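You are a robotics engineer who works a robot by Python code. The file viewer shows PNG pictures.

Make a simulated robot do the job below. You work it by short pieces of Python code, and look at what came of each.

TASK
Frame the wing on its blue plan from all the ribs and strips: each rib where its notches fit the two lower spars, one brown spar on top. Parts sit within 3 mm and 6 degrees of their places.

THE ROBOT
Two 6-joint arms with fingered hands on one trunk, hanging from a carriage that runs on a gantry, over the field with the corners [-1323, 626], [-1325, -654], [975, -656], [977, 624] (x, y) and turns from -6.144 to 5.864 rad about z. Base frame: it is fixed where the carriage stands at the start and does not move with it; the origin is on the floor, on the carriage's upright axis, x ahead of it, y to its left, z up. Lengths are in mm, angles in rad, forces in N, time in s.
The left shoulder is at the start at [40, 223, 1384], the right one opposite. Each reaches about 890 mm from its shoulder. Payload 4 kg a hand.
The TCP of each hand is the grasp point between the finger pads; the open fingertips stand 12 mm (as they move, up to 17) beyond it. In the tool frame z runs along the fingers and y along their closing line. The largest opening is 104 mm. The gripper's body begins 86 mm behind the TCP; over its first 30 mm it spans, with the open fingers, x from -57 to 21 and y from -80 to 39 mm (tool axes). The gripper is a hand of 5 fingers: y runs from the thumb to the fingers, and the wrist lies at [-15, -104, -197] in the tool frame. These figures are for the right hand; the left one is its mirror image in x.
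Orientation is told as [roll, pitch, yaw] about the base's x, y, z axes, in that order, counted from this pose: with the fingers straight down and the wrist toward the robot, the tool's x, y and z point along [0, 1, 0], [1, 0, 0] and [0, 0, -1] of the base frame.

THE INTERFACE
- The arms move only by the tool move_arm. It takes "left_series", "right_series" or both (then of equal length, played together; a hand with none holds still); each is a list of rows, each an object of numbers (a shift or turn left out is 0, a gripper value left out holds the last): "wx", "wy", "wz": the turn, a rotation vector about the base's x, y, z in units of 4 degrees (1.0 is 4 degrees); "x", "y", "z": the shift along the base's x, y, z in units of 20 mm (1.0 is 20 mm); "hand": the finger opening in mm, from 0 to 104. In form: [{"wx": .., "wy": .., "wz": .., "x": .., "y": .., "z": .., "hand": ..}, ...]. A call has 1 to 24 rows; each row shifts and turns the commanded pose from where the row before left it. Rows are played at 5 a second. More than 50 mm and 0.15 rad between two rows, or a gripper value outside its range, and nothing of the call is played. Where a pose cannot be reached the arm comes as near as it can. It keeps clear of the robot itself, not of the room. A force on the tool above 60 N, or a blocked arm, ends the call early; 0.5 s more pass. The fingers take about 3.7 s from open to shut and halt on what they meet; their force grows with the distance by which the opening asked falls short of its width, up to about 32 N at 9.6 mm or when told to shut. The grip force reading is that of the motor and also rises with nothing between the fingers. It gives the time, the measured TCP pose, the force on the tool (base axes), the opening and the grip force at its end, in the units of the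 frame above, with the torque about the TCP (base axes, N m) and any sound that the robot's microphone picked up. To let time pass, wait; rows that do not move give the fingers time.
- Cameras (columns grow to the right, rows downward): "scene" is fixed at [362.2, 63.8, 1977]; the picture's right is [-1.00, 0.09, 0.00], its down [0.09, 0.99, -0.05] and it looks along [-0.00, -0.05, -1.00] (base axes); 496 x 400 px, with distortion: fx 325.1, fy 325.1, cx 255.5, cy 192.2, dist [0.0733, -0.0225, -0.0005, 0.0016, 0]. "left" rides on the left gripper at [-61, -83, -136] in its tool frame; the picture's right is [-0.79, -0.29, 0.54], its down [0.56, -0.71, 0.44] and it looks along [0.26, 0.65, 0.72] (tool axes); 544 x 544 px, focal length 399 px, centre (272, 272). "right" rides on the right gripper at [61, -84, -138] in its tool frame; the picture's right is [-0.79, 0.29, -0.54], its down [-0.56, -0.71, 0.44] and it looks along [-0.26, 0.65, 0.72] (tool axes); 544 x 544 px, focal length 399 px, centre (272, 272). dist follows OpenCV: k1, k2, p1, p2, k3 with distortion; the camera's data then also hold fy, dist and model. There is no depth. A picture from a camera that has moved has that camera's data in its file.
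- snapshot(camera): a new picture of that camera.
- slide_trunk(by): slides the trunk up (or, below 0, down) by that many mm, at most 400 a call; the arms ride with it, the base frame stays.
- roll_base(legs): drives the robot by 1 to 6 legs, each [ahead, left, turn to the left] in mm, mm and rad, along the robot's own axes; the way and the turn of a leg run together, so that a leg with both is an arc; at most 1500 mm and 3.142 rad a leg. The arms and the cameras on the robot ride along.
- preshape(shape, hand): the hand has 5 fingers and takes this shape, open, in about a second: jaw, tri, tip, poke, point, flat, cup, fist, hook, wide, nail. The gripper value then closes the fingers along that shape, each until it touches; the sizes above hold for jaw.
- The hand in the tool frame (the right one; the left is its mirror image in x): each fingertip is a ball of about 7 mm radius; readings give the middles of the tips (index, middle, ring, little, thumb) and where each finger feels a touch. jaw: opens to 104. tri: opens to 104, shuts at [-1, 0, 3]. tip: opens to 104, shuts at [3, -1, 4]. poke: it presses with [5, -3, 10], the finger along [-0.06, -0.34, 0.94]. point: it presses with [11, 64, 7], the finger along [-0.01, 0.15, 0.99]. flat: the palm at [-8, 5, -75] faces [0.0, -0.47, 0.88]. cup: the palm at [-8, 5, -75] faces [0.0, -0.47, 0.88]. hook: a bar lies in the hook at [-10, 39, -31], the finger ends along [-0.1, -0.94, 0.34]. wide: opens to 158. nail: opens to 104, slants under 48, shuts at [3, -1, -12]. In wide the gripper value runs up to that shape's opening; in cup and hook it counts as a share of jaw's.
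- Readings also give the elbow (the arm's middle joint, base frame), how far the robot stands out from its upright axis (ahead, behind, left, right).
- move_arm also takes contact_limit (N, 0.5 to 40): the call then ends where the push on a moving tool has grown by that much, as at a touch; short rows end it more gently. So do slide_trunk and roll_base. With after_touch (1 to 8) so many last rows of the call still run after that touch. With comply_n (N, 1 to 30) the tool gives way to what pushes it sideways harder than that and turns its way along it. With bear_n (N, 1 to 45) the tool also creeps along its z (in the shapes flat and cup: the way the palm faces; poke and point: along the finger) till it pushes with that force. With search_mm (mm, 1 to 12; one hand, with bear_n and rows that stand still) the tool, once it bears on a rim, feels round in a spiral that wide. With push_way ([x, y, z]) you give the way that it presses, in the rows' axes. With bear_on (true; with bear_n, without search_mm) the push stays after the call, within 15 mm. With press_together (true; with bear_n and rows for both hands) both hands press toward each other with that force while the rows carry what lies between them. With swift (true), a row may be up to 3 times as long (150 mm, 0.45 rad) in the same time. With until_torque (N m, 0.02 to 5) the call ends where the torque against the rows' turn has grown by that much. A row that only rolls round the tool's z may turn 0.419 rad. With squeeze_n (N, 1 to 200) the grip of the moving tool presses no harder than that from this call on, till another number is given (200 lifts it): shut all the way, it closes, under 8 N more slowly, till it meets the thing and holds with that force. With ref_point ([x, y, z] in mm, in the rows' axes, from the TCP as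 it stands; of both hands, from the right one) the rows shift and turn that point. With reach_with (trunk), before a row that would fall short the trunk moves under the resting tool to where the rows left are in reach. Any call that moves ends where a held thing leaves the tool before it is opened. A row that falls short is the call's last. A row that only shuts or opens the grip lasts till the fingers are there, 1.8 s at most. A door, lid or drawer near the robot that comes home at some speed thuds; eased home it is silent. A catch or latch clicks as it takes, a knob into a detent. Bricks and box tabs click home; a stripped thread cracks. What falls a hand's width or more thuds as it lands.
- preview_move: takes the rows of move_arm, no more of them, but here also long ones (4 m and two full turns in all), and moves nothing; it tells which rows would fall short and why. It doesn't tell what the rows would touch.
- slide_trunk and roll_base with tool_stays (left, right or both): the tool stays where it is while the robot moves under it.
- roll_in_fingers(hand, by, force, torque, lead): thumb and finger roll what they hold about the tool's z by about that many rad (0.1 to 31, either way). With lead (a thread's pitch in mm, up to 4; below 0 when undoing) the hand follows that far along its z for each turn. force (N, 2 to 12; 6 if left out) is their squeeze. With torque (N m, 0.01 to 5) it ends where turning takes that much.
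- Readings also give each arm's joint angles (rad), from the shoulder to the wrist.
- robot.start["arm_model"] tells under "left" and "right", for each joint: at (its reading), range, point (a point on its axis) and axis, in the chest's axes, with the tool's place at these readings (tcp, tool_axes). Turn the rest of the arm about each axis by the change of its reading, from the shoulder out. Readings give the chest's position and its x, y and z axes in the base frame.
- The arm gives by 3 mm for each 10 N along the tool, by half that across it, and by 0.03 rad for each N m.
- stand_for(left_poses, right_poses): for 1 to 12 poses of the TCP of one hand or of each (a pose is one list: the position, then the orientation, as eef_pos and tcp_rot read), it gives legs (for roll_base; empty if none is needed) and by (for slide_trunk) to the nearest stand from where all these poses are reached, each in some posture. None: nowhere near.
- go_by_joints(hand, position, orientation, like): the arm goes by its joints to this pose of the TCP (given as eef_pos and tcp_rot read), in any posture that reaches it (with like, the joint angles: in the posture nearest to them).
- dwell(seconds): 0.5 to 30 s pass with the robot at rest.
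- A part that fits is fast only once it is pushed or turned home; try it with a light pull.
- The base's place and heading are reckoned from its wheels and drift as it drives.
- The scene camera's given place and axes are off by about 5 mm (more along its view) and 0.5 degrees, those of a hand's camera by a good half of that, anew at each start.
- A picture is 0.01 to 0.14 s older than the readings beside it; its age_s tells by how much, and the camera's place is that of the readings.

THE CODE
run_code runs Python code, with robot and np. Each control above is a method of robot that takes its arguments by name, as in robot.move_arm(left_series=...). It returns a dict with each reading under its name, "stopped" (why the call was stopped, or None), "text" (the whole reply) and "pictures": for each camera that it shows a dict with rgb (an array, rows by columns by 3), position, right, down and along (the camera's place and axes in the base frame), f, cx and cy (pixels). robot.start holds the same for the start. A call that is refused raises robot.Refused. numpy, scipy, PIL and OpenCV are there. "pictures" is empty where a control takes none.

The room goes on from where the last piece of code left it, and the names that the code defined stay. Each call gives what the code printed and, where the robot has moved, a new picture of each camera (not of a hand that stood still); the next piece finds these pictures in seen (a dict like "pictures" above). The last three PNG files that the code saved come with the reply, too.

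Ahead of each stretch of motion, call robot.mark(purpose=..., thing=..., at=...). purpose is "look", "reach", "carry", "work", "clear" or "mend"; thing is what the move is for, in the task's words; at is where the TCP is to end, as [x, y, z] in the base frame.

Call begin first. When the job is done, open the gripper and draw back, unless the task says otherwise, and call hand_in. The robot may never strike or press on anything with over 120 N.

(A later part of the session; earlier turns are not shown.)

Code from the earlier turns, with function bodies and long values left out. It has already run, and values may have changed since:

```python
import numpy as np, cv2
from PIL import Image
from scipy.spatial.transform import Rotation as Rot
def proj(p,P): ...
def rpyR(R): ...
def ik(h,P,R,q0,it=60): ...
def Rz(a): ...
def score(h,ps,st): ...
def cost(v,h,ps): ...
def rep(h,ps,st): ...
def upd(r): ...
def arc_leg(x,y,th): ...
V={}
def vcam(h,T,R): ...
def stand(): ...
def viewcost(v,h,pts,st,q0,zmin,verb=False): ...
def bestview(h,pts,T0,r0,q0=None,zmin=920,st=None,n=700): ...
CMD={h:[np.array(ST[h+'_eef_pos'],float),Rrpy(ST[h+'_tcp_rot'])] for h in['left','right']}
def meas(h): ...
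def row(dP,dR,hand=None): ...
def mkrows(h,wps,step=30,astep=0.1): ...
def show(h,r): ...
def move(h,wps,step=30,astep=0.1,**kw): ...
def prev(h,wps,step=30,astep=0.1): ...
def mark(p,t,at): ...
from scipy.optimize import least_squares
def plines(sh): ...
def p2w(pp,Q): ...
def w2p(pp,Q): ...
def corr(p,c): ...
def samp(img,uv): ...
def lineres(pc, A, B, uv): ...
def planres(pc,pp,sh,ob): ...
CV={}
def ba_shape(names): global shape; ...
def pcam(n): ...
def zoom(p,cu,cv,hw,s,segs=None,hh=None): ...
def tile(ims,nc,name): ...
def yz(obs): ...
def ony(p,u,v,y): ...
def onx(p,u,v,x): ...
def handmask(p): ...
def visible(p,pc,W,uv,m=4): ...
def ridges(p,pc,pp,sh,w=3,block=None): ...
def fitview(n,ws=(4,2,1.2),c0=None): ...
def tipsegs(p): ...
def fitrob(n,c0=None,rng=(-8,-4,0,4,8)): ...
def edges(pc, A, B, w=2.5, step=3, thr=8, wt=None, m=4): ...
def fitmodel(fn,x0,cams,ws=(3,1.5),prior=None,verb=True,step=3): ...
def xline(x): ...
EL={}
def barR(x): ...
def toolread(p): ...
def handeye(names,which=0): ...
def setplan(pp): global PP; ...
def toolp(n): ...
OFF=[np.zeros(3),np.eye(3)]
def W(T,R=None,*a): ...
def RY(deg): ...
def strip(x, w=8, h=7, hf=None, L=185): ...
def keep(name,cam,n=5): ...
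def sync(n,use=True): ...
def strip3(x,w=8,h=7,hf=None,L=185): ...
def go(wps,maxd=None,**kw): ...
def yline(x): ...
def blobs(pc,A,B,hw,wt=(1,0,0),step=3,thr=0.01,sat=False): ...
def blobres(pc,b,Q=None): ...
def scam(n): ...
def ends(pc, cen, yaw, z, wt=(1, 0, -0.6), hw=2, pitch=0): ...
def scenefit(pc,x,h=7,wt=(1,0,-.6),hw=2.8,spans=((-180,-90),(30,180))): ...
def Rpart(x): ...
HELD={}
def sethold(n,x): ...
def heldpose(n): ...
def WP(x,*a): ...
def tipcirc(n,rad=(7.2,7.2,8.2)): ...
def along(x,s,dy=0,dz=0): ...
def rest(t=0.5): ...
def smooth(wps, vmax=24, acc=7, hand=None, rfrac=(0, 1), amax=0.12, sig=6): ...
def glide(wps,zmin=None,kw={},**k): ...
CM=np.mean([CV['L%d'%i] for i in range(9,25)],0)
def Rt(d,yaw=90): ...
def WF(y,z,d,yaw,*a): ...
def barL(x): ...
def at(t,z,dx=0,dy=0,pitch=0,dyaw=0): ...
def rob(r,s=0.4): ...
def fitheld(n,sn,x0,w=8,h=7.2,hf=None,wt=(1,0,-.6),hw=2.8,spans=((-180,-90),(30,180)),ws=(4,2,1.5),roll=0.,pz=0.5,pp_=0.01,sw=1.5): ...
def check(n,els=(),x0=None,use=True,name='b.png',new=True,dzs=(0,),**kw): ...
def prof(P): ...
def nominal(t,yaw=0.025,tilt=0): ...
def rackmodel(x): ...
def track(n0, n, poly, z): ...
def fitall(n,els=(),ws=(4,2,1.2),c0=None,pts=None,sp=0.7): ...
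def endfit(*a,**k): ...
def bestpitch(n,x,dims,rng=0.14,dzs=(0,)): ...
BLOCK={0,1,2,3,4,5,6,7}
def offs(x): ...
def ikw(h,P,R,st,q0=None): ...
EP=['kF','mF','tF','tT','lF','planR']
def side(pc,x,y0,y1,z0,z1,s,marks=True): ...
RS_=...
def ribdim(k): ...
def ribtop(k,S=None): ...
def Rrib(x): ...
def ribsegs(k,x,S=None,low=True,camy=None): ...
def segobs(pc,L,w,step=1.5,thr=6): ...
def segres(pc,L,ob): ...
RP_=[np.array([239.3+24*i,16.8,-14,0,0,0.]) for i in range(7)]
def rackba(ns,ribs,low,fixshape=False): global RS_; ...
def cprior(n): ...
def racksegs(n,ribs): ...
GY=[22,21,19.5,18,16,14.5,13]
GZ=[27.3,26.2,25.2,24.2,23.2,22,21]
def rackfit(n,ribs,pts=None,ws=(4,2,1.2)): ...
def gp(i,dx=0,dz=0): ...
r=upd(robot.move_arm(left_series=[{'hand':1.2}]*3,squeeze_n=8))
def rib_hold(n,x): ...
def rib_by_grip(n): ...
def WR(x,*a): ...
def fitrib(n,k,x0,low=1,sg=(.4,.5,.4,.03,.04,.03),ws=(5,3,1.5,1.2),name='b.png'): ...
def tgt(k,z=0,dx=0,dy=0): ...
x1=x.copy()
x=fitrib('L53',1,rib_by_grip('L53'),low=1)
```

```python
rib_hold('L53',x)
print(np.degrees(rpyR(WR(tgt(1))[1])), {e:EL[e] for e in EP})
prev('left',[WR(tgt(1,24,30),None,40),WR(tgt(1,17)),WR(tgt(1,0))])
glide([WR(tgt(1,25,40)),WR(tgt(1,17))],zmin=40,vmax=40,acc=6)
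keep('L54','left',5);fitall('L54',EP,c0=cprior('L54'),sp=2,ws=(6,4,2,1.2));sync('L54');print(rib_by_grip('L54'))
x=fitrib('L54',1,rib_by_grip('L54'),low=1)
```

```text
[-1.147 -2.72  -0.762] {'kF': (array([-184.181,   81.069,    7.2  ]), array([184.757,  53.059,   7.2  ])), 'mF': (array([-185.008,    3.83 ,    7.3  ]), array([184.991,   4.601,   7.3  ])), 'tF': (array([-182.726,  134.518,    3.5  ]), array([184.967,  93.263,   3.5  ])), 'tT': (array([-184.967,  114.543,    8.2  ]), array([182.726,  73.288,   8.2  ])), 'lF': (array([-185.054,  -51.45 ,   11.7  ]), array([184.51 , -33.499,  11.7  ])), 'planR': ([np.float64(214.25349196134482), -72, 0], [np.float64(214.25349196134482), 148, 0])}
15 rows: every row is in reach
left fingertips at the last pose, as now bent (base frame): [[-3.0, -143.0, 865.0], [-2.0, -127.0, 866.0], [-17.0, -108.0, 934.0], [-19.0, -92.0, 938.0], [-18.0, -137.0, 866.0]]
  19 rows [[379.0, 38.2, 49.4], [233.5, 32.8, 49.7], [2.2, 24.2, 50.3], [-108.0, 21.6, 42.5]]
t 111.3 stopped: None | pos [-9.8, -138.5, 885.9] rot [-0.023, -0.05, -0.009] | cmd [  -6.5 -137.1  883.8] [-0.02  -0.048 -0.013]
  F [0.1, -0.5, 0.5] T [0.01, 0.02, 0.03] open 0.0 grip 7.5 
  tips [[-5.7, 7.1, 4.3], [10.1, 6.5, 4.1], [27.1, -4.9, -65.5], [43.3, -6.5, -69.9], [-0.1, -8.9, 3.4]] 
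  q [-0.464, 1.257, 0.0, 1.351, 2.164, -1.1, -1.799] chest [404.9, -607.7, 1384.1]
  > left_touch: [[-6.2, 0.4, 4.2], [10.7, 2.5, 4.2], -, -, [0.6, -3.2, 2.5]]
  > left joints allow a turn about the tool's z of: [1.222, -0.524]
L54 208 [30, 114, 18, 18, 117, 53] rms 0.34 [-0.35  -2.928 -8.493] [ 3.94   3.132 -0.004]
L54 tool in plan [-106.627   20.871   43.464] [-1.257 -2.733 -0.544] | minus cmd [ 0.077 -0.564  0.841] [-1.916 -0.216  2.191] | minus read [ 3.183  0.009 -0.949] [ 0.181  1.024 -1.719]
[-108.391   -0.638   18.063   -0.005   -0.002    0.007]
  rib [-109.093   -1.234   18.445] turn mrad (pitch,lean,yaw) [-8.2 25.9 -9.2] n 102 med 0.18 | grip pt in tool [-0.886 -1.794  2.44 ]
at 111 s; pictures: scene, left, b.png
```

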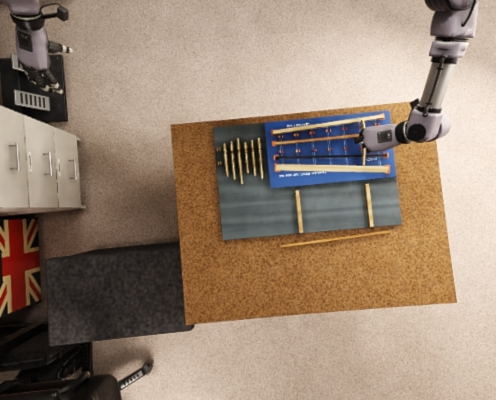

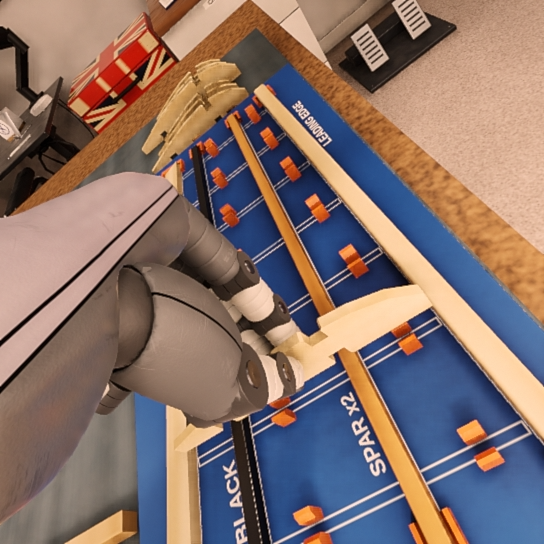

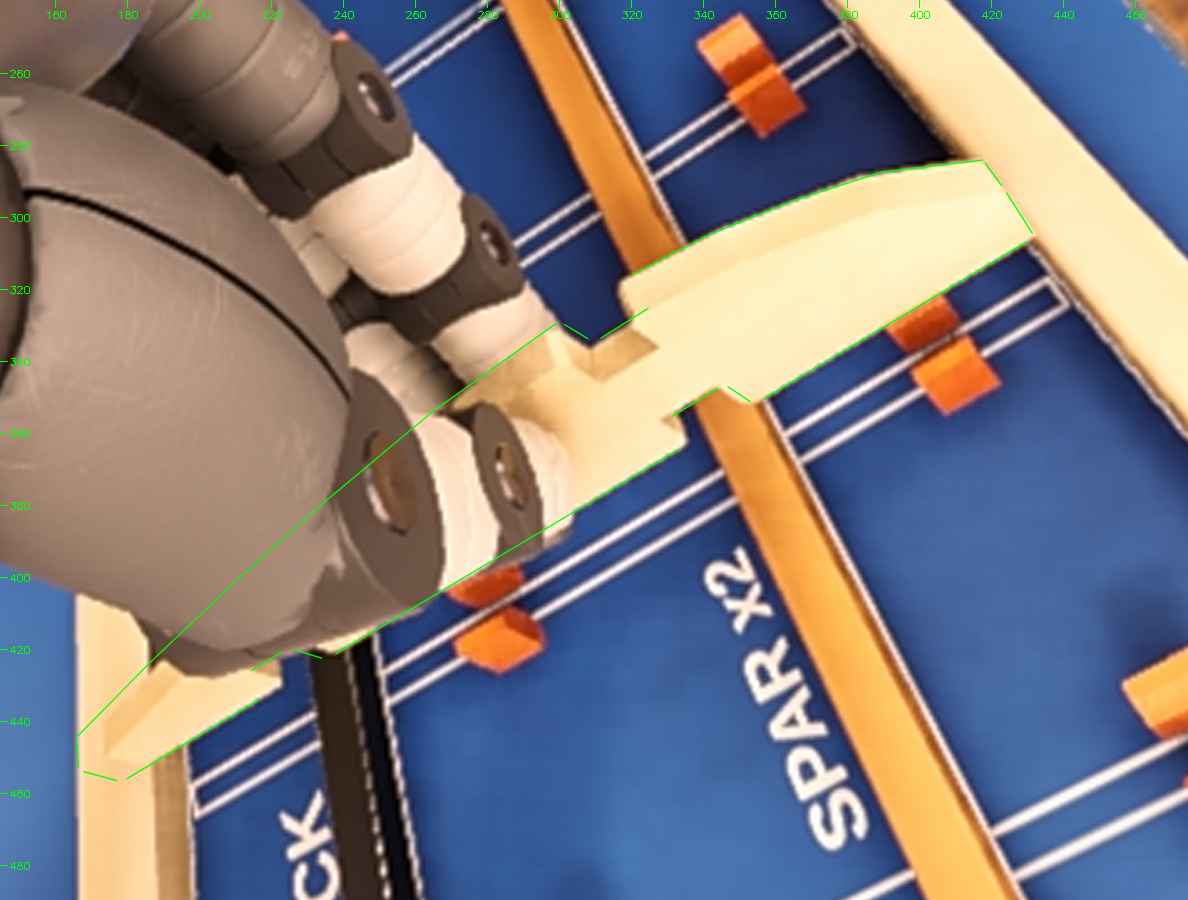

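```python
print(CM,cprior('L54'),CV['L54'])
def ribz(n,k,x,ov=False,s=9):
    pc=pcam(n);yn,yt,yb=ribdim(k);out=[]
    for P in([0,yt-12,4],[0,0,14],[0,yn+8,8]):
        u,v=proj(pc,[x[:3]+Rrib(x)@P])[0];out.append(zoom(pc,u,v,30,s*.8,ribsegs(k,x,None,1,pc['position'][1]) if ov else None))
    return out
o=[]
for n in('L53','L54'):
    for (u,v) in((195,440),(325,342),(405,300)): o.append(zoom(pcam(n),u,v,34,7))
tile(o,3,'a.png')
```

```text
[ 0.541 -0.555 -9.44   0.004  0.005 -0.001] [ 0.054 -1.773 -8.207  0.004  0.005 -0.001] [-0.35  -2.928 -8.493  0.004  0.003 -0.   ]
at 111 s; pictures: a.png
```

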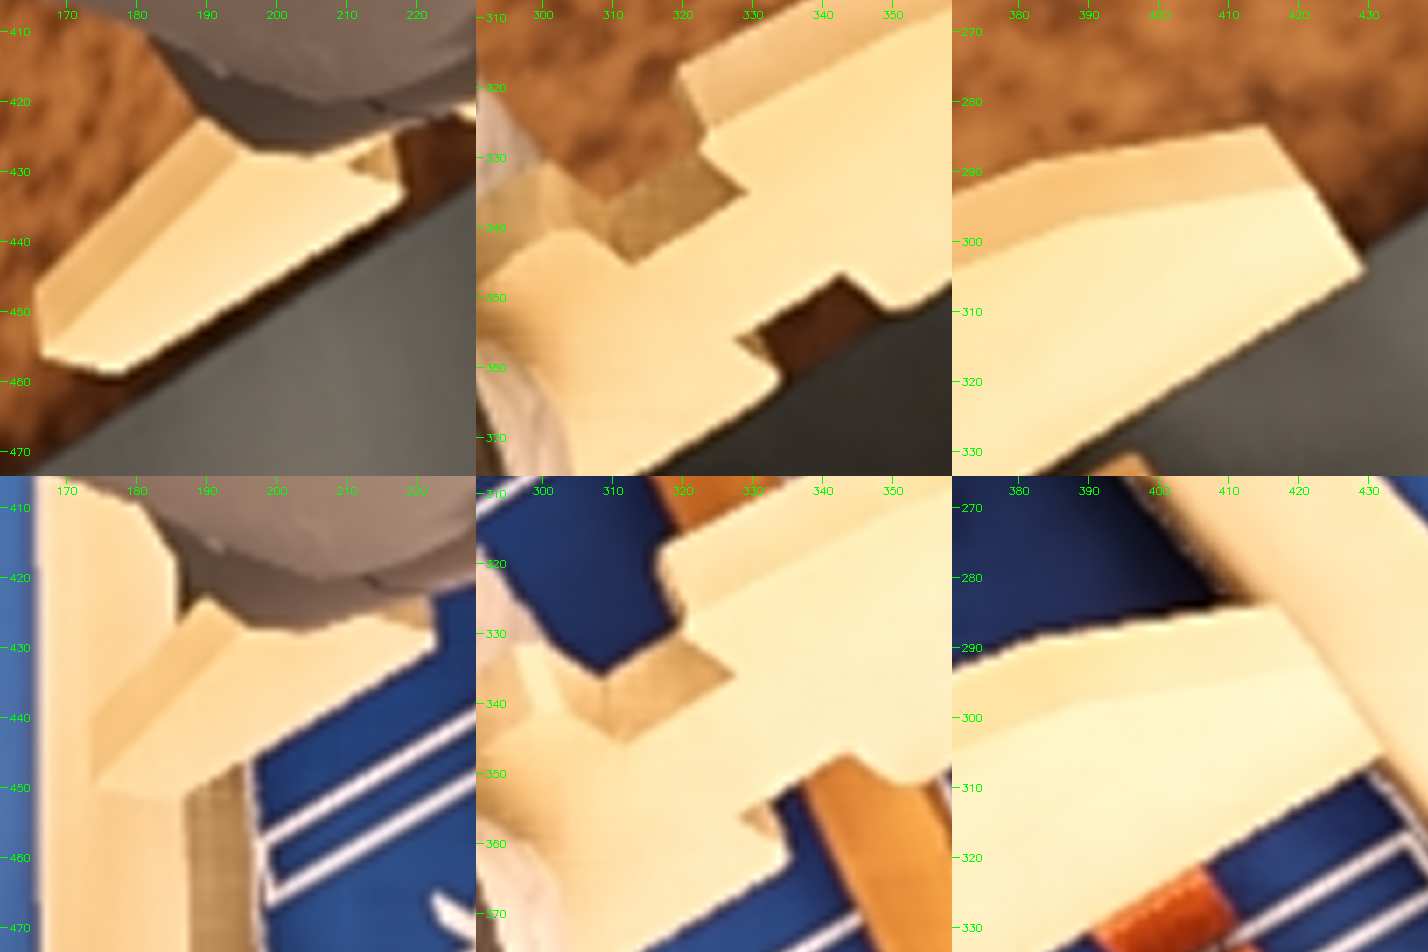

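```python
def ribsegs2(k,x,camy):
    S=RS_;yn,yt,yb=ribdim(k);N,T=ribtop(k,S);t=S['t'];H=S['H'][k];L=[]
    for Pn in(N,T): L+=[([-t,*Pn[i]],[-t,*Pn[i+1]]) for i in range(len(Pn)-1)]
    L+=[([-t,-3.5,H-7.3],[-t,3.5,H-7.3])]
    return np.array(L,float)@Rrib(x).T+x[:3]
def ribpts(k):
    S=RS_;yn,yt,yb=ribdim(k);t=S['t'];H=S['H'][k]
    return dict(tn=[-t,yt,S['ht']],tf=[t,yt,S['ht']],tb=[-t,yt,0],kb=[-t,yb+5.7,0],nb=[-t,yn,0],nf=[t,yn,S['hn']],a=[-t,4.5,H-7.3],b=[-t,-4.5,H-7.3],mb=[-t,5.3,0])
x53=fitrib('L53',1,np.array([379.622,17.69,23.462,.0257,.0503,-.01]),name=None)
p53=dict(tn=(166.3,456.3),tf=(165.5,447),tb=(177.5,459),kb=(218.2,434),nb=(429.5,304),nf=(415.5,283.4),a=(312.5,343.4),b=(329,333.2),mb=(334,360.5))
Pm=ribpts(1)
for q in p53: print(q,proj(pcam('L53'),[x53[:3]+Rrib(x53)@Pm[q]])[0]-p53[q])
def pnp(n,k,x0,pp,sg=(.6,.7,.6,.05,.06,.05),bias=None):
    pc=pcam(n);G=np.array([0,GY[k],GZ[k]-3.5]);v0=np.r_[x0[:3]+Rrib(x0)@G,x0[3:]];Pm=ribpts(k)
    P=np.array([Pm[q] for q in pp]);U=np.array([np.array(pp[q])+(bias[q] if bias else 0) for q in pp])
    def X(v): return np.r_[v[:3]-Rrib(v)@G,v[3:]]
    r=least_squares(lambda v:np.r_[(proj(pc,X(v)[:3]+P@Rrib(v).T)-U).ravel()/.5,(v-v0)/sg*.7],v0,x_scale=sg)
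    x=X(r.x);print('  pnp',x[:3],(x[3:]*1e3).round(1),'res',(r.fun[:-6]*.5).round(1));return x
B53={q:proj(pcam('L53'),[x53[:3]+Rrib(x53)@Pm[q]])[0]-p53[q] for q in p53}
p54=dict(tn=(174,449.8),tf=(173.5,440.5),kb=(222.8,430.3),nb=(432.8,305.2),nf=(417,283.8),a=(311.5,343.6),b=(327.3,334),mb=(335.5,362.3))
x1=pnp('L54',1,rib_by_grip('L54'),p54,bias=B53)
x=fitrib('L54',1,x1,ws=(2,1.5,1.2))
```

```text
rib [379.596  17.683  23.504] turn mrad (pitch,lean,yaw) [ 25.7  50.4 -10. ] n 118 med 0.11 | grip pt in tool [-0.373 -2.102  2.669]
tn [-0.47   0.054]
tf [-0.557  0.143]
tb [0.245 0.036]
kb [-0.185  0.272]
nb [-0.074  0.267]
nf [-0.158  0.091]
a [0.103 0.99 ]
b [0.849 0.201]
mb [0.269 2.283]
  pnp [-109.773   -1.567   18.978] [-63.6  40.1 -42.2] res [-0.3  0.1 -0.1  0.4  0.5 -0.   0.3  0.3  0.2  0.5 -0.6  0.2 -0.1 -0.1  0.2 -1.2]
  rib [-109.398   -1.727   18.967] turn mrad (pitch,lean,yaw) [-63.7  27.2 -40.4] n 107 med 0.17 | grip pt in tool [-0.168 -1.444  3.14 ]
at 111 s; pictures: b.png
```

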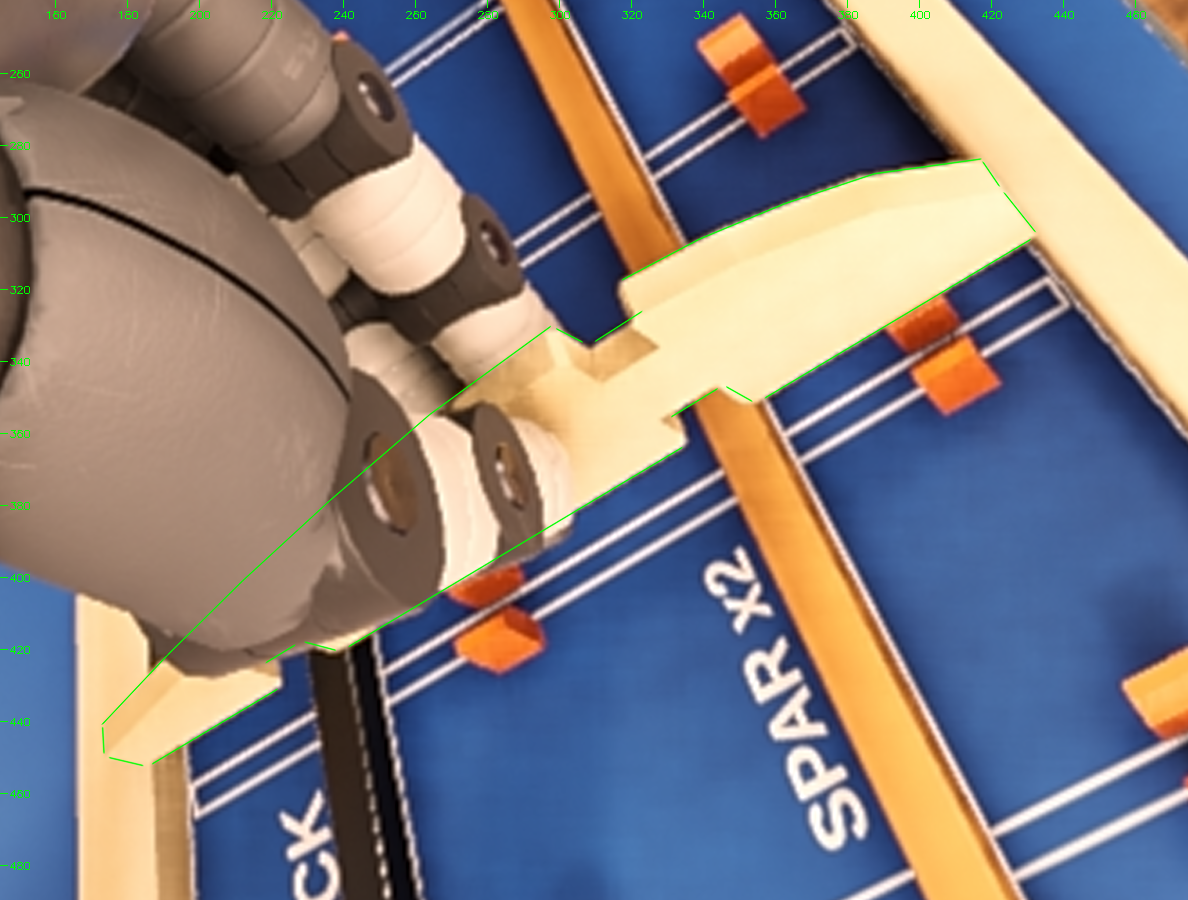

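```python
x=(x+x1)/2;rib_hold('L54',x)
t=tgt(1,14);t[4]=0.015
print(np.degrees(rpyR(WR(t)[1])))
glide([WR(t)],vmax=3,acc=1.2)
keep('L55','left',5);fitall('L55',EP,c0=CV['L54'],sp=2);sync('L55');print(rib_by_grip('L55'))
x=fitrib('L55',1,rib_by_grip('L55'),low=1)
def ribtile(ns,name='a.png',C=((195,440),(325,342),(405,300))):
    tile([zoom(pcam(n),u,v,34,7) for n in ns for (u,v) in C],3,name)
ribtile(['L54','L55'])
```

```text
[ 2.515 -3.825  1.366]
  4 rows [[-107.3, 21.0, 42.2], [-107.5, 21.0, 41.7], [-107.8, 21.1, 41.2], [-108.4, 21.2, 39.9]]
t 112.5 stopped: None | pos [-12.1, -137.0, 882.5] rot [0.045, -0.07, 0.023] | cmd [  -8.3 -136.8  880.2] [ 0.044 -0.067  0.024]
  F [0.3, 0.2, 0.0] T [0.0, 0.03, -0.01] open 0.0 grip 8.4 
  tips [[-5.7, 7.1, 4.3], [10.1, 6.5, 4.1], [27.1, -4.9, -65.5], [43.3, -6.5, -69.9], [-0.1, -8.9, 3.4]] 
  q [-0.553, 1.299, 0.0, 1.356, 2.306, -0.983, -1.908] chest [404.9, -607.6, 1384.1]
  > left_touch: [[-5.8, 0.7, 3.7], [9.6, 1.8, 3.9], -, -, [0.3, -2.6, 2.8]]
  > left joints allow a turn about the tool's z of: [1.745, -0.349]
L55 206 [42, 115, 18, 26, 70, 57] rms 0.31 [ 1.962 -2.184 -8.399] [2.966 2.204 0.589]
L55 tool in plan [-109.273   21.263   39.834] [ 2.783 -3.817  1.563] | minus cmd [-0.795 -0.499  0.748] [4.668 0.272 2.228] | minus read [ 2.494 -1.012 -1.926] [2.032 1.863 1.052]
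[-110.885    0.437   13.771    0.007    0.015    0.   ]
  rib [-110.606    0.223   13.699] turn mrad (pitch,lean,yaw) [9.3 6.9 5.2] n 105 med 0.12 | grip pt in tool [-0.369 -1.504  3.135]
at 112 s; pictures: scene, left, b.png, a.png
```

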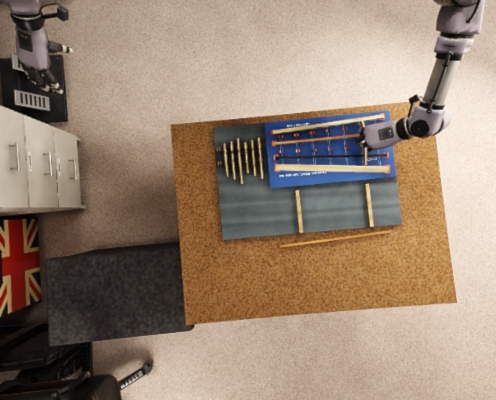

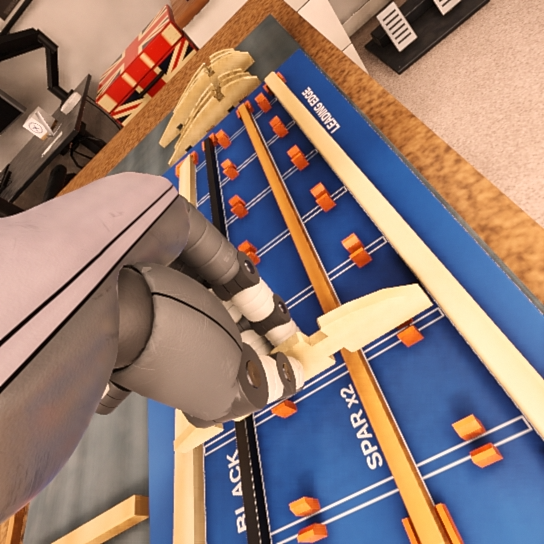

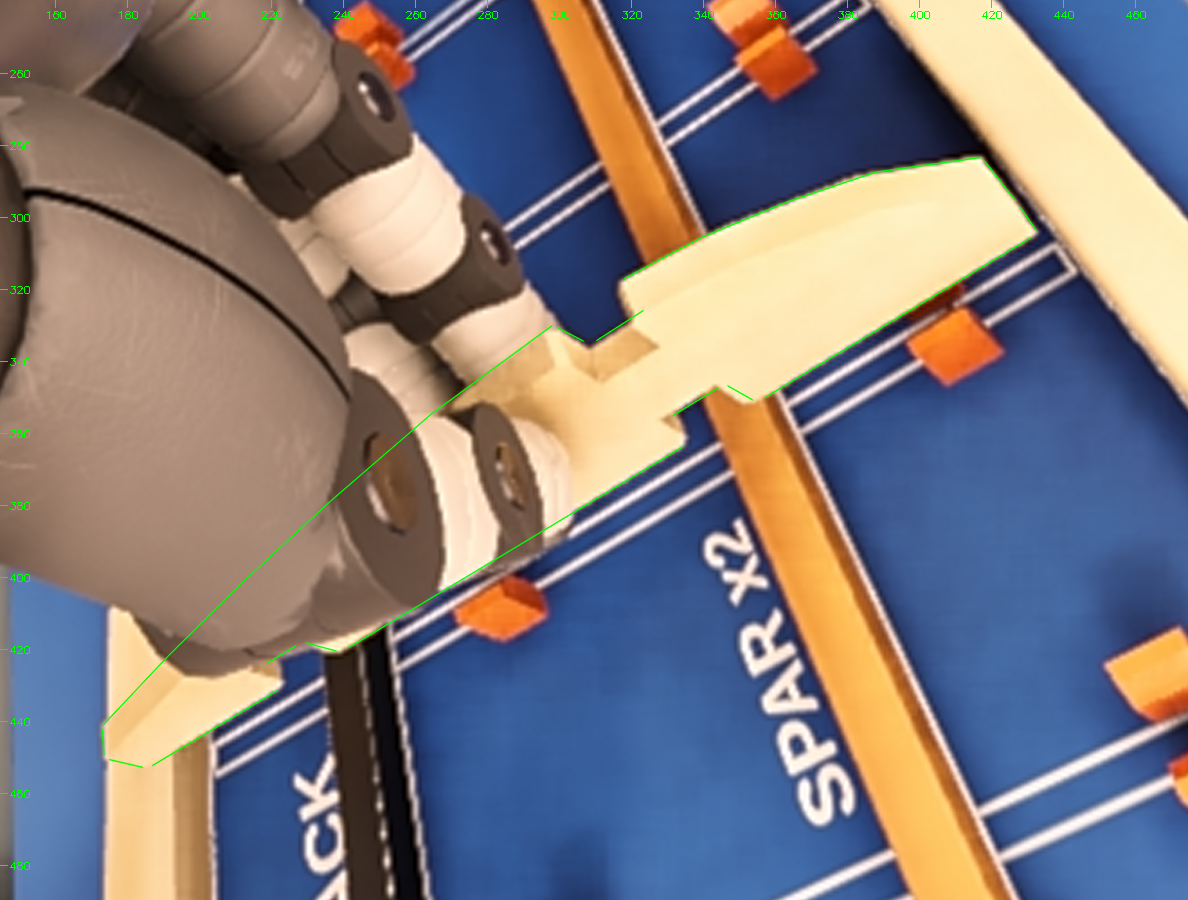

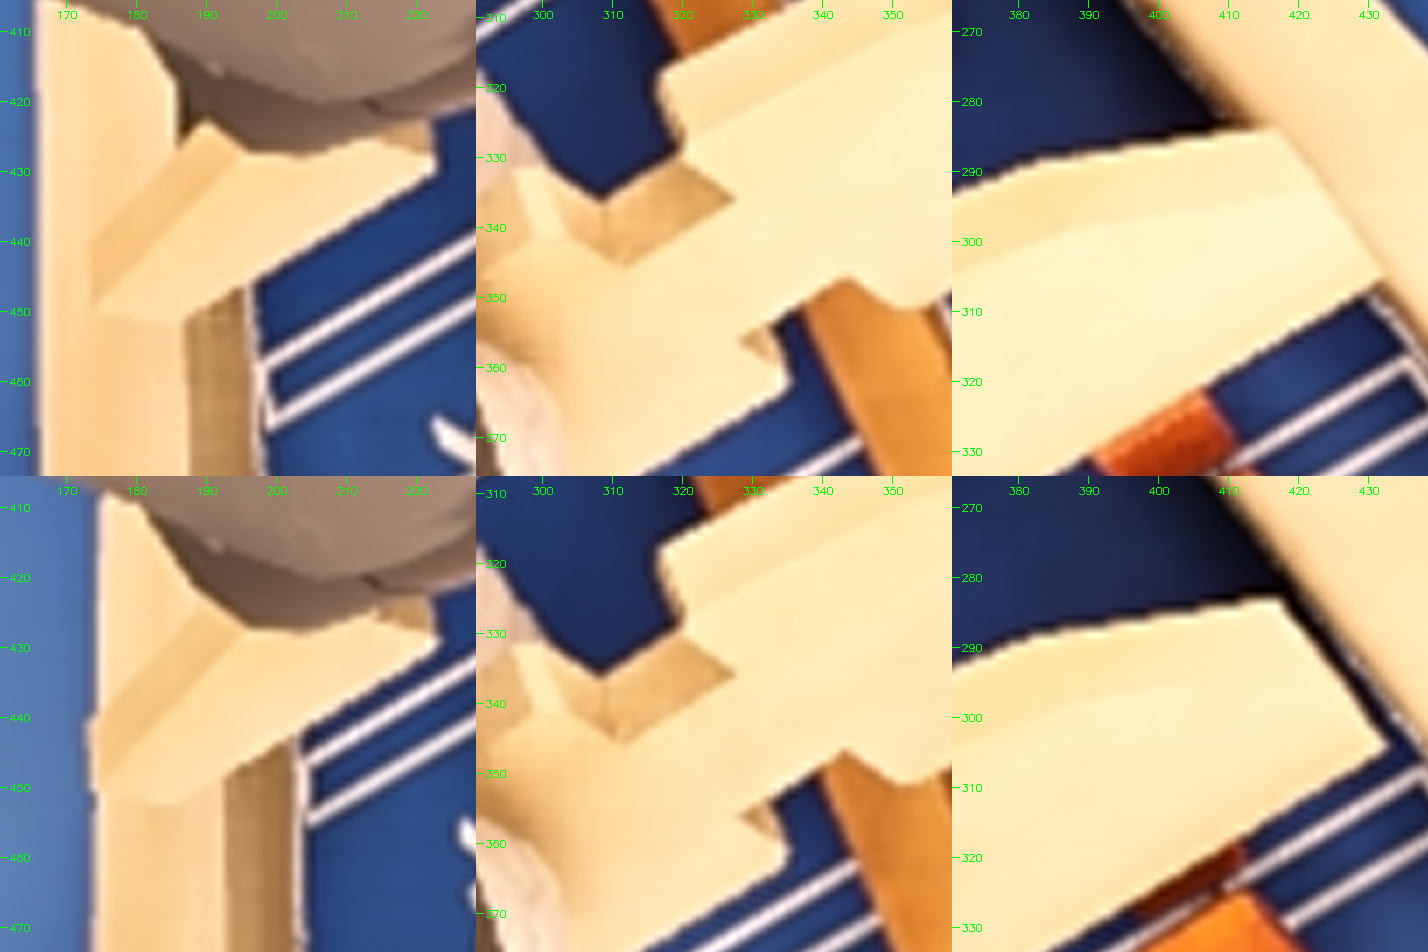

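```python
rib_hold('L55',x)
t=tgt(1,5,0.1);t[3:]=[0.004,0.007,0.003]
go([WR(t,None,2.5)],maxd=12,contact_limit=3)
def lookrib(n,k,c0,prevn=None,low=1):
    keep(n,'left',5);fitall(n,EP,c0=c0,sp=2);sync(n);x0=rib_by_grip(n);print('  by grip',x0[:3],(x0[3:]*1e3).round(1))
    x=fitrib(n,k,x0,low=low)
    if prevn:ribtile([prevn,n])
    return x
x=lookrib('L56',1,CV['L55'],'L55')
```

```text
to plan [-107.7   21.9   30.3] delta [ 0.8  0.1 -8.8]
t 113.6 stopped: None | pos [-10.8, -137.8, 874.2] rot [0.036, -0.069, 0.026] | cmd [  -7.5 -136.7  871.4] [ 0.039 -0.067  0.022]
  F [-0.4, -0.4, -0.2] T [-0.02, -0.02, 0.0] open 0.0 grip 7.7 
  tips [[-5.7, 7.1, 4.3], [10.1, 6.5, 4.1], [27.1, -4.9, -65.5], [43.3, -6.5, -69.9], [-0.1, -8.9, 3.4]] 
  q [-0.499, 1.243, 0.0, 1.335, 2.225, -1.023, -1.876] chest [404.9, -607.7, 1384.1]
  > left_touch: [[-5.6, 1.2, 4.0], [10.2, 1.6, 3.7], -, -, [-0.4, -3.9, 2.8]]
  > left joints allow a turn about the tool's z of: [1.745, -0.524]
L56 163 [39, 97, 20, 25, 115, 52] rms 0.39 [  1.166  -3.445 -10.409] [ 0.879 -1.236  1.104]
L56 tool in plan [-108.204   19.39    30.983] [ 2.48  -3.813  1.755] | minus cmd [-0.481 -2.484  0.706] [4.649 0.131 7.453] | minus read [ 2.134 -1.571 -0.88 ] [5.485 1.379 2.599]
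  by grip [-109.471   -1.792    4.958] [4.  6.9 8.2]
  rib [-109.807   -1.836    5.008] turn mrad (pitch,lean,yaw) [-4.  20.2  9.3] n 105 med 0.18 | grip pt in tool [-0.233 -1.563  3.259]
at 114 s; pictures: scene, left, b.png, a.png
```

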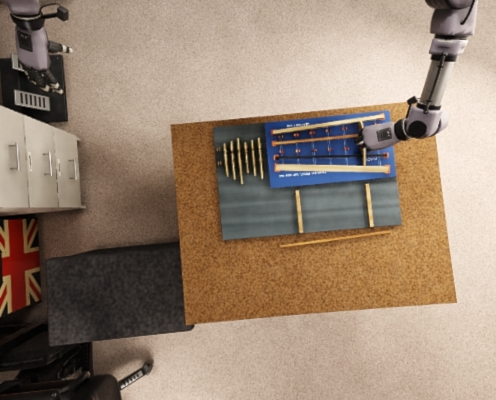

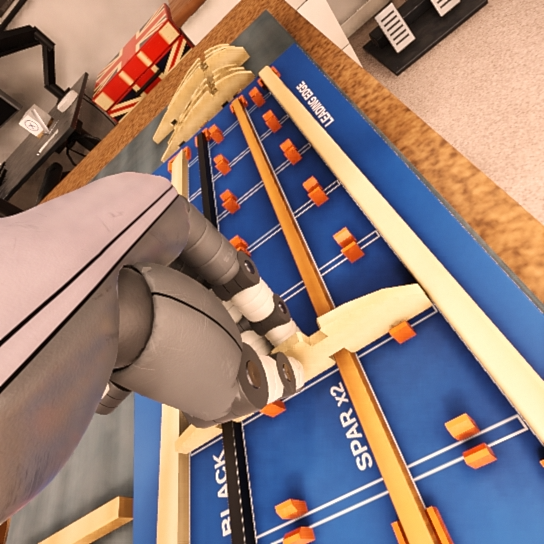

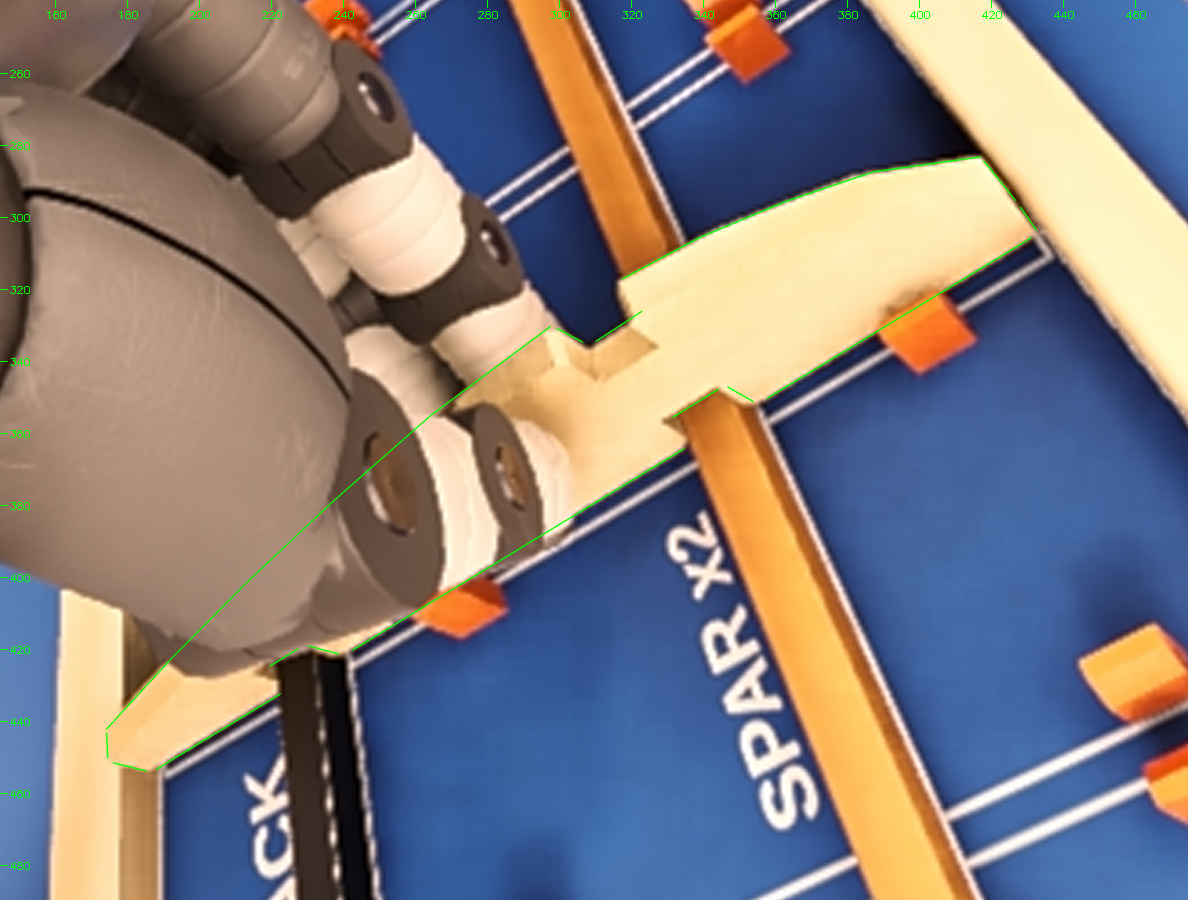

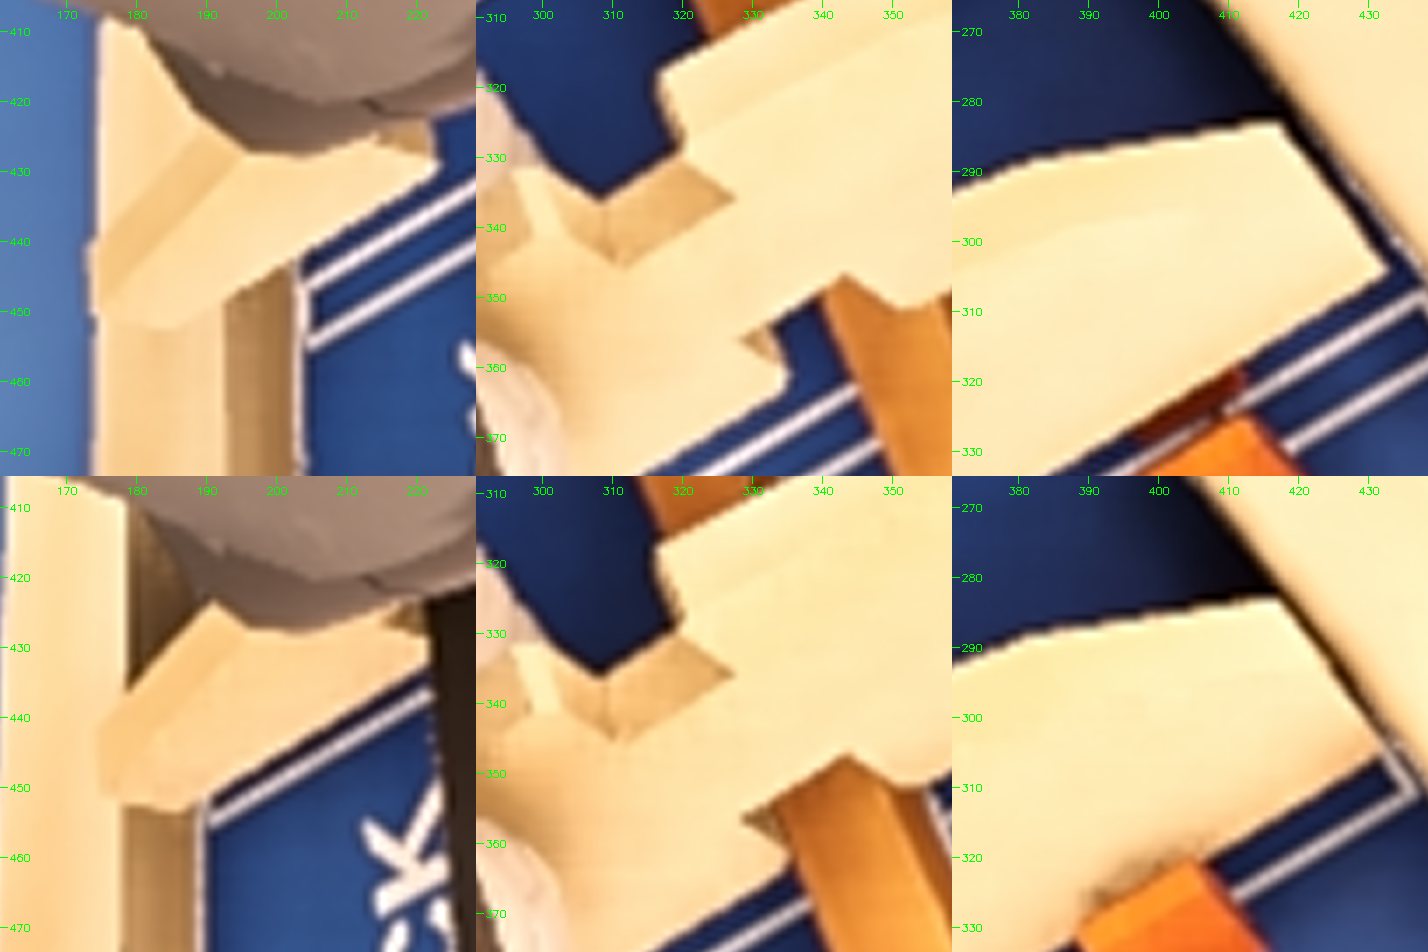

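```python
V['L56']['block']=set(BLOCK)|{10,11}
for sp in(2,):
    fitall('L56',EP,c0=cprior('L56'),sp=sp,ws=(6,4,2,1.2));sync('L56',False)
    for it in range(2):
        fitall('L56',EP,c0=CV['L56'],sp=sp,ws=(2,1.2));sync('L56',False)
x=fitrib('L56',1,rib_by_grip('L56'),name=None)
```

```text
L56 145 [39, 100, 20, 25, 115, 51] rms 0.41 [  0.786  -3.396 -10.526] [1.17  0.1   0.261]
L56 tool in plan [-108.25    19.441   31.121] [ 2.39  -3.796  1.748] | minus cmd [-0.527 -2.433  0.845] [3.082 0.398 7.219] | minus read [ 2.088 -1.519 -0.741] [3.917 1.642 2.365]
L56 146 [39, 94, 21, 25, 117, 52] rms 0.39 [  1.463  -3.506 -10.337] [ 0.497 -2.275  1.62 ]
L56 tool in plan [-108.189   19.339   30.884] [ 2.546 -3.823  1.772] | minus cmd [-0.466 -2.534  0.607] [5.807 0.002 7.817] | minus read [ 2.149 -1.621 -0.978] [6.643 1.253 2.964]
L56 144 [39, 94, 20, 25, 117, 52] rms 0.39 [  1.78   -3.541 -10.273] [ 0.363 -3.408  2.414]
L56 tool in plan [-108.16    19.285   30.798] [ 2.623 -3.841  1.771] | minus cmd [-0.437 -2.588  0.522] [ 7.164 -0.289  7.896] | minus read [ 2.178 -1.675 -1.064] [8.    0.966 3.044]
  rib [-109.742   -1.876    4.769] turn mrad (pitch,lean,yaw) [-1.5 19.8  9.7] n 105 med 0.18 | grip pt in tool [-0.233 -1.563  3.259]
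at 114 s; pictures: none, as the robot has not moved
```

```python
fitall('L56',EP,c0=cprior('L56'),sp=2,ws=(6,4,2,1.2));sync('L56');x=fitrib('L56',1,rib_by_grip('L56'),name=None);rib_hold('L56',x)
BLOCK|={10,11}
t1=x.copy();t1[1]=-0.5;t1[2]=4.2;t2=x.copy();t2[1]=-0.3;t2[2]=0.2
go([WR(t1,None,2.5),WR(t2,None,2)],maxd=8,contact_limit=4)
x=lookrib('L57',1,CV['L56'],'L56')
```

```text
L56 145 [39, 100, 20, 25, 115, 51] rms 0.41 [  0.786  -3.396 -10.526] [1.17  0.1   0.261]
L56 tool in plan [-108.25    19.441   31.121] [ 2.39  -3.796  1.748] | minus cmd [-0.527 -2.433  0.845] [3.082 0.398 7.219] | minus read [ 2.088 -1.519 -0.741] [3.917 1.642 2.365]
  rib [-109.864   -1.825    5.18 ] turn mrad (pitch,lean,yaw) [-5.6 20.5  9. ] n 105 med 0.18 | grip pt in tool [-0.233 -1.563  3.259]
  to plan [-107.7   23.2   29.3] delta [ 0.   1.3 -1. ]
  to plan [-107.7   23.4   25.3] delta [ 0.   0.2 -4. ]
t 114.9 stopped: None | pos [-11.0, -137.2, 869.1] rot [0.036, -0.069, 0.023] | cmd [  -7.5 -135.1  866.4] [ 0.039 -0.067  0.022]
  F [0.0, -2.4, 1.1] T [-0.02, -0.01, 0.0] open 0.0 grip 7.6 
  tips [[-5.7, 7.1, 4.3], [10.1, 6.5, 4.1], [27.1, -4.9, -65.5], [43.3, -6.5, -69.9], [-0.1, -8.9, 3.4]] 
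  q [-0.469, 1.216, 0.0, 1.318, 2.189, -1.044, -1.869] chest [404.9, -607.9, 1384.1]
  > left_touch: [[-6.1, 1.3, 3.6], [10.5, 1.7, 3.9], -, -, [0.4, -3.8, 2.7]]
  > left joints allow a turn about the tool's z of: [1.745, -0.524]
L57 142 [38, 115, 21, 29, 108, 51] rms 0.37 [ 2.345 -2.054 -9.777] [ 3.169 -1.413  1.596]
L57 tool in plan [-108.8     21.184   26.579] [ 2.328 -3.822  1.634] | minus cmd [-1.077 -2.215  1.283] [ 2.009 -0.101  5.166] | minus read [ 1.711 -1.03  -1.328] [4.137 0.393 2.156]
  by grip [-110.445   -0.107    0.66 ] [-6.7 20.   6.9]
  rib [-111.029   -0.305    0.739] turn mrad (pitch,lean,yaw) [ 0.3 45.5  4.9] n 94 med 0.27 | grip pt in tool [-0.581 -1.52   3.038]
at 115 s; pictures: scene, left, b.png, a.png
```

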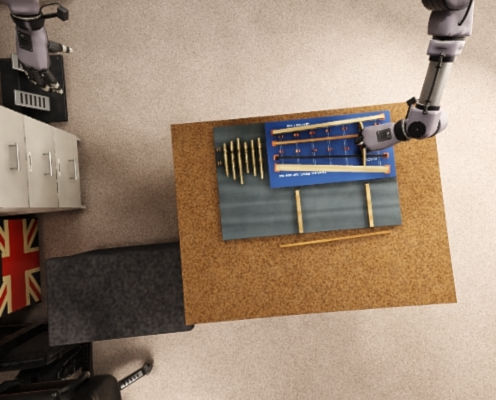

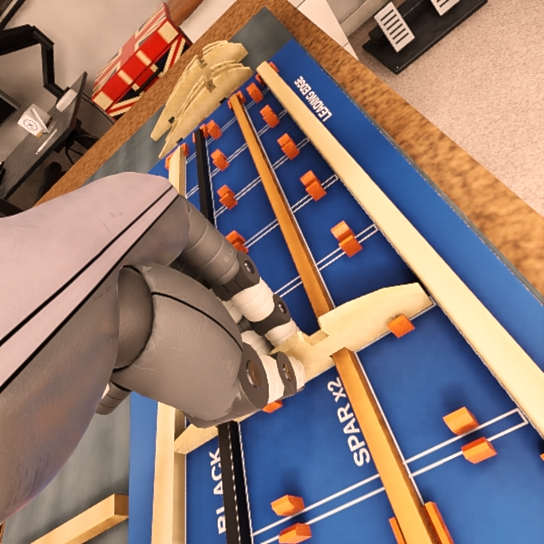

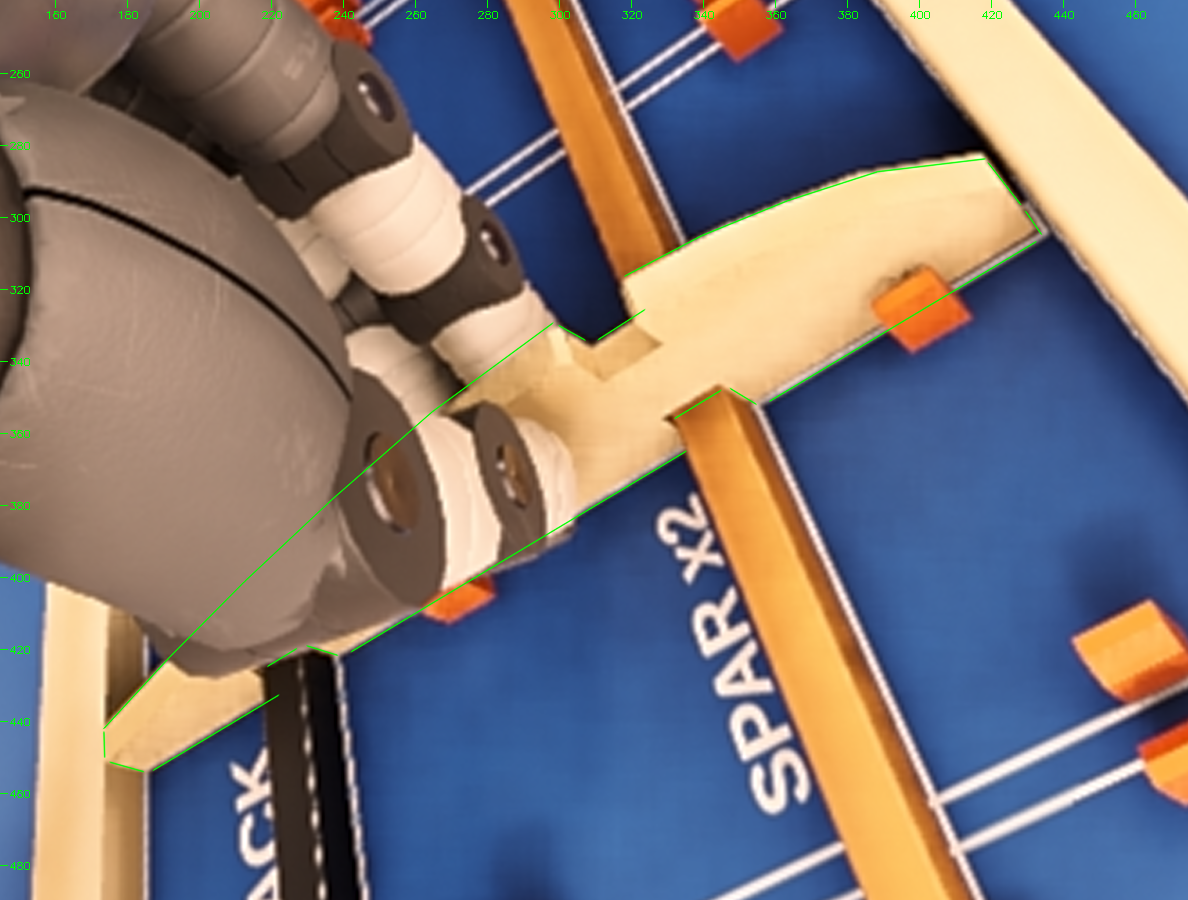

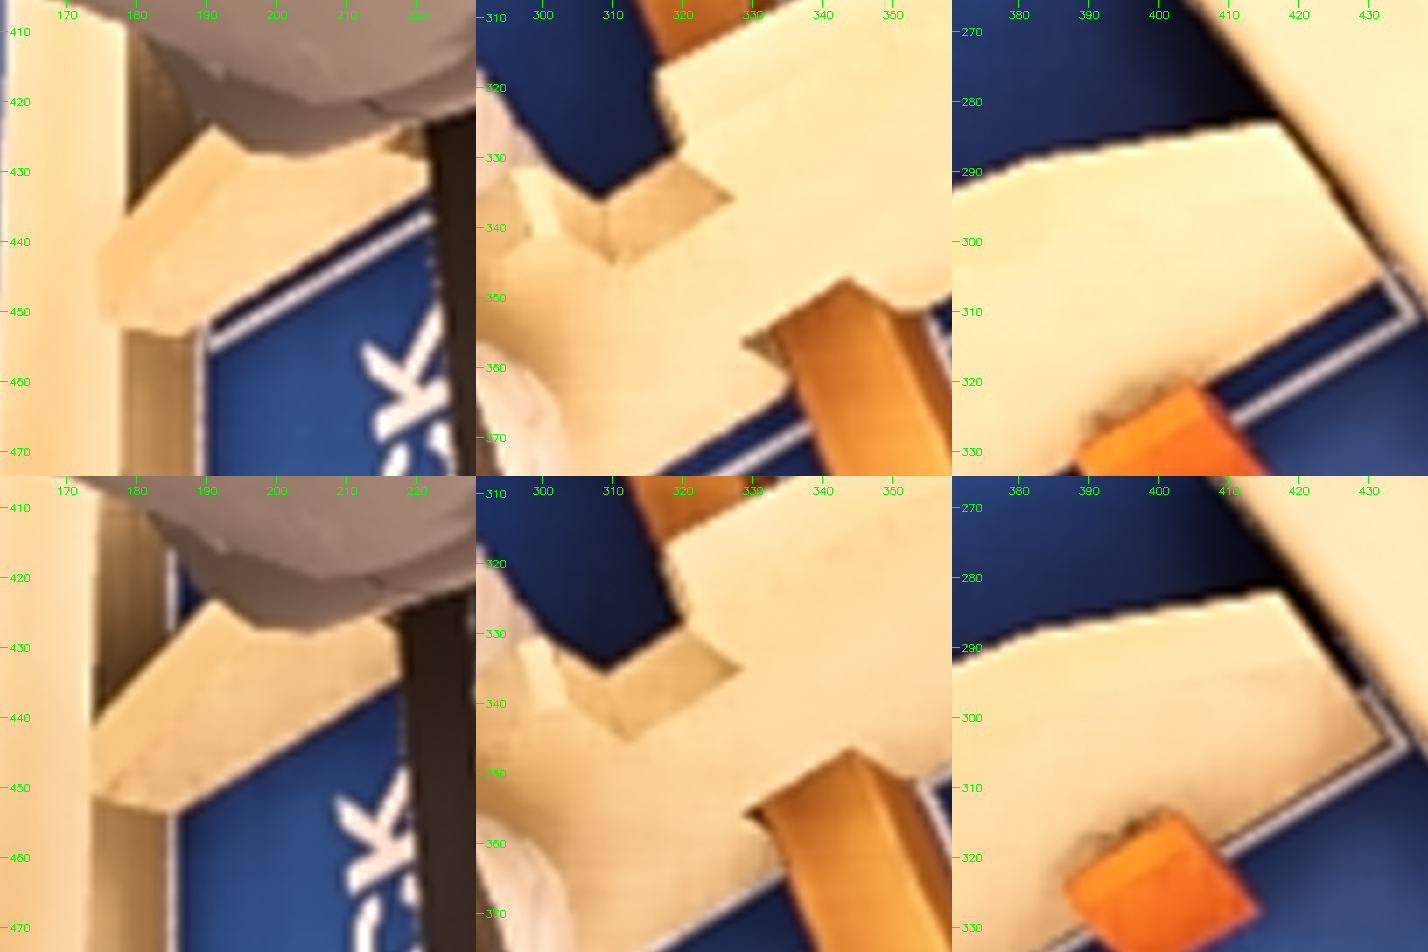

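```python
def release(k,up=22,hand=12.5):
    P,R=CMD['left'];mark('clear','rib for station %d'%(k+1),P+[0,0,up])
    return move('left',[(P+[0,0,-.3],R,hand),(P+[0,0,-.3],R,hand),(P+[0,0,2],R,hand),(P+[0,0,7],R,hand),(P+[0,0,up-7],R,hand),(P+[0,0,up],R,hand)])
release(1)
def placed(n,k,c0):
    keep(n,'left',5);fitall(n,EP,c0=c0,sp=2,ws=(6,4,2,1.2));sync(n)
    pc=pcam(n);x0=tgt(k,0,0,-.8);x=fitrib(n,k,x0,low=0,sg=(1,1,.7,.01,.05,.02),name=None,ws=(4,2,1.5,1.2))
    u,v=proj(pc,[x[:3]+[0,25,10]])[0];Image.fromarray(zoom(pc,u,v,165,3.6,ribsegs(k,x,None,1,pc['position'][1]),hh=125)).save('b.png');return x
XP={};XP[1]=placed('L58',1,cprior('L57'))
```

```text
t 117.4 stopped: None | pos [-11.4, -136.0, 890.0] rot [0.037, -0.068, 0.027] | cmd [  -7.5 -135.1  888.4] [ 0.039 -0.067  0.022]
  F [0.1, -0.2, 0.6] T [0.02, 0.01, 0.01] open 12.5 grip 0.0 
  tips [[-6.5, 12.4, 3.8], [9.4, 13.0, 3.6], [25.8, -6.2, -55.1], [41.4, -9.3, -62.2], [0.5, -14.2, 3.3]] 
  q [-0.571, 1.33, 0.0, 1.365, 2.34, -0.979, -1.906] chest [404.9, -607.7, 1384.1]
  > left joints allow a turn about the tool's z of: [1.571, -0.349]
L58 180 [43, 118, 16, 26, 64, 55] rms 0.27 [ 2.211 -2.314 -9.485] [2.919 1.71  1.572]
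L58 tool in plan [-109.026   22.082   47.473] [ 2.285 -3.797  1.617] | minus cmd [-1.303 -1.317  0.177] [1.25  0.325 4.819] | minus read [ 1.923 -1.361 -1.498] [ 2.213  1.057 -0.694]
  rib [-110.512   -0.161   -0.117] turn mrad (pitch,lean,yaw) [ 4.2 11.7  9.1] n 70 med 0.19 | grip pt in tool [-2.279 -3.087 24.581]
at 117 s; pictures: scene, left, b.png
```

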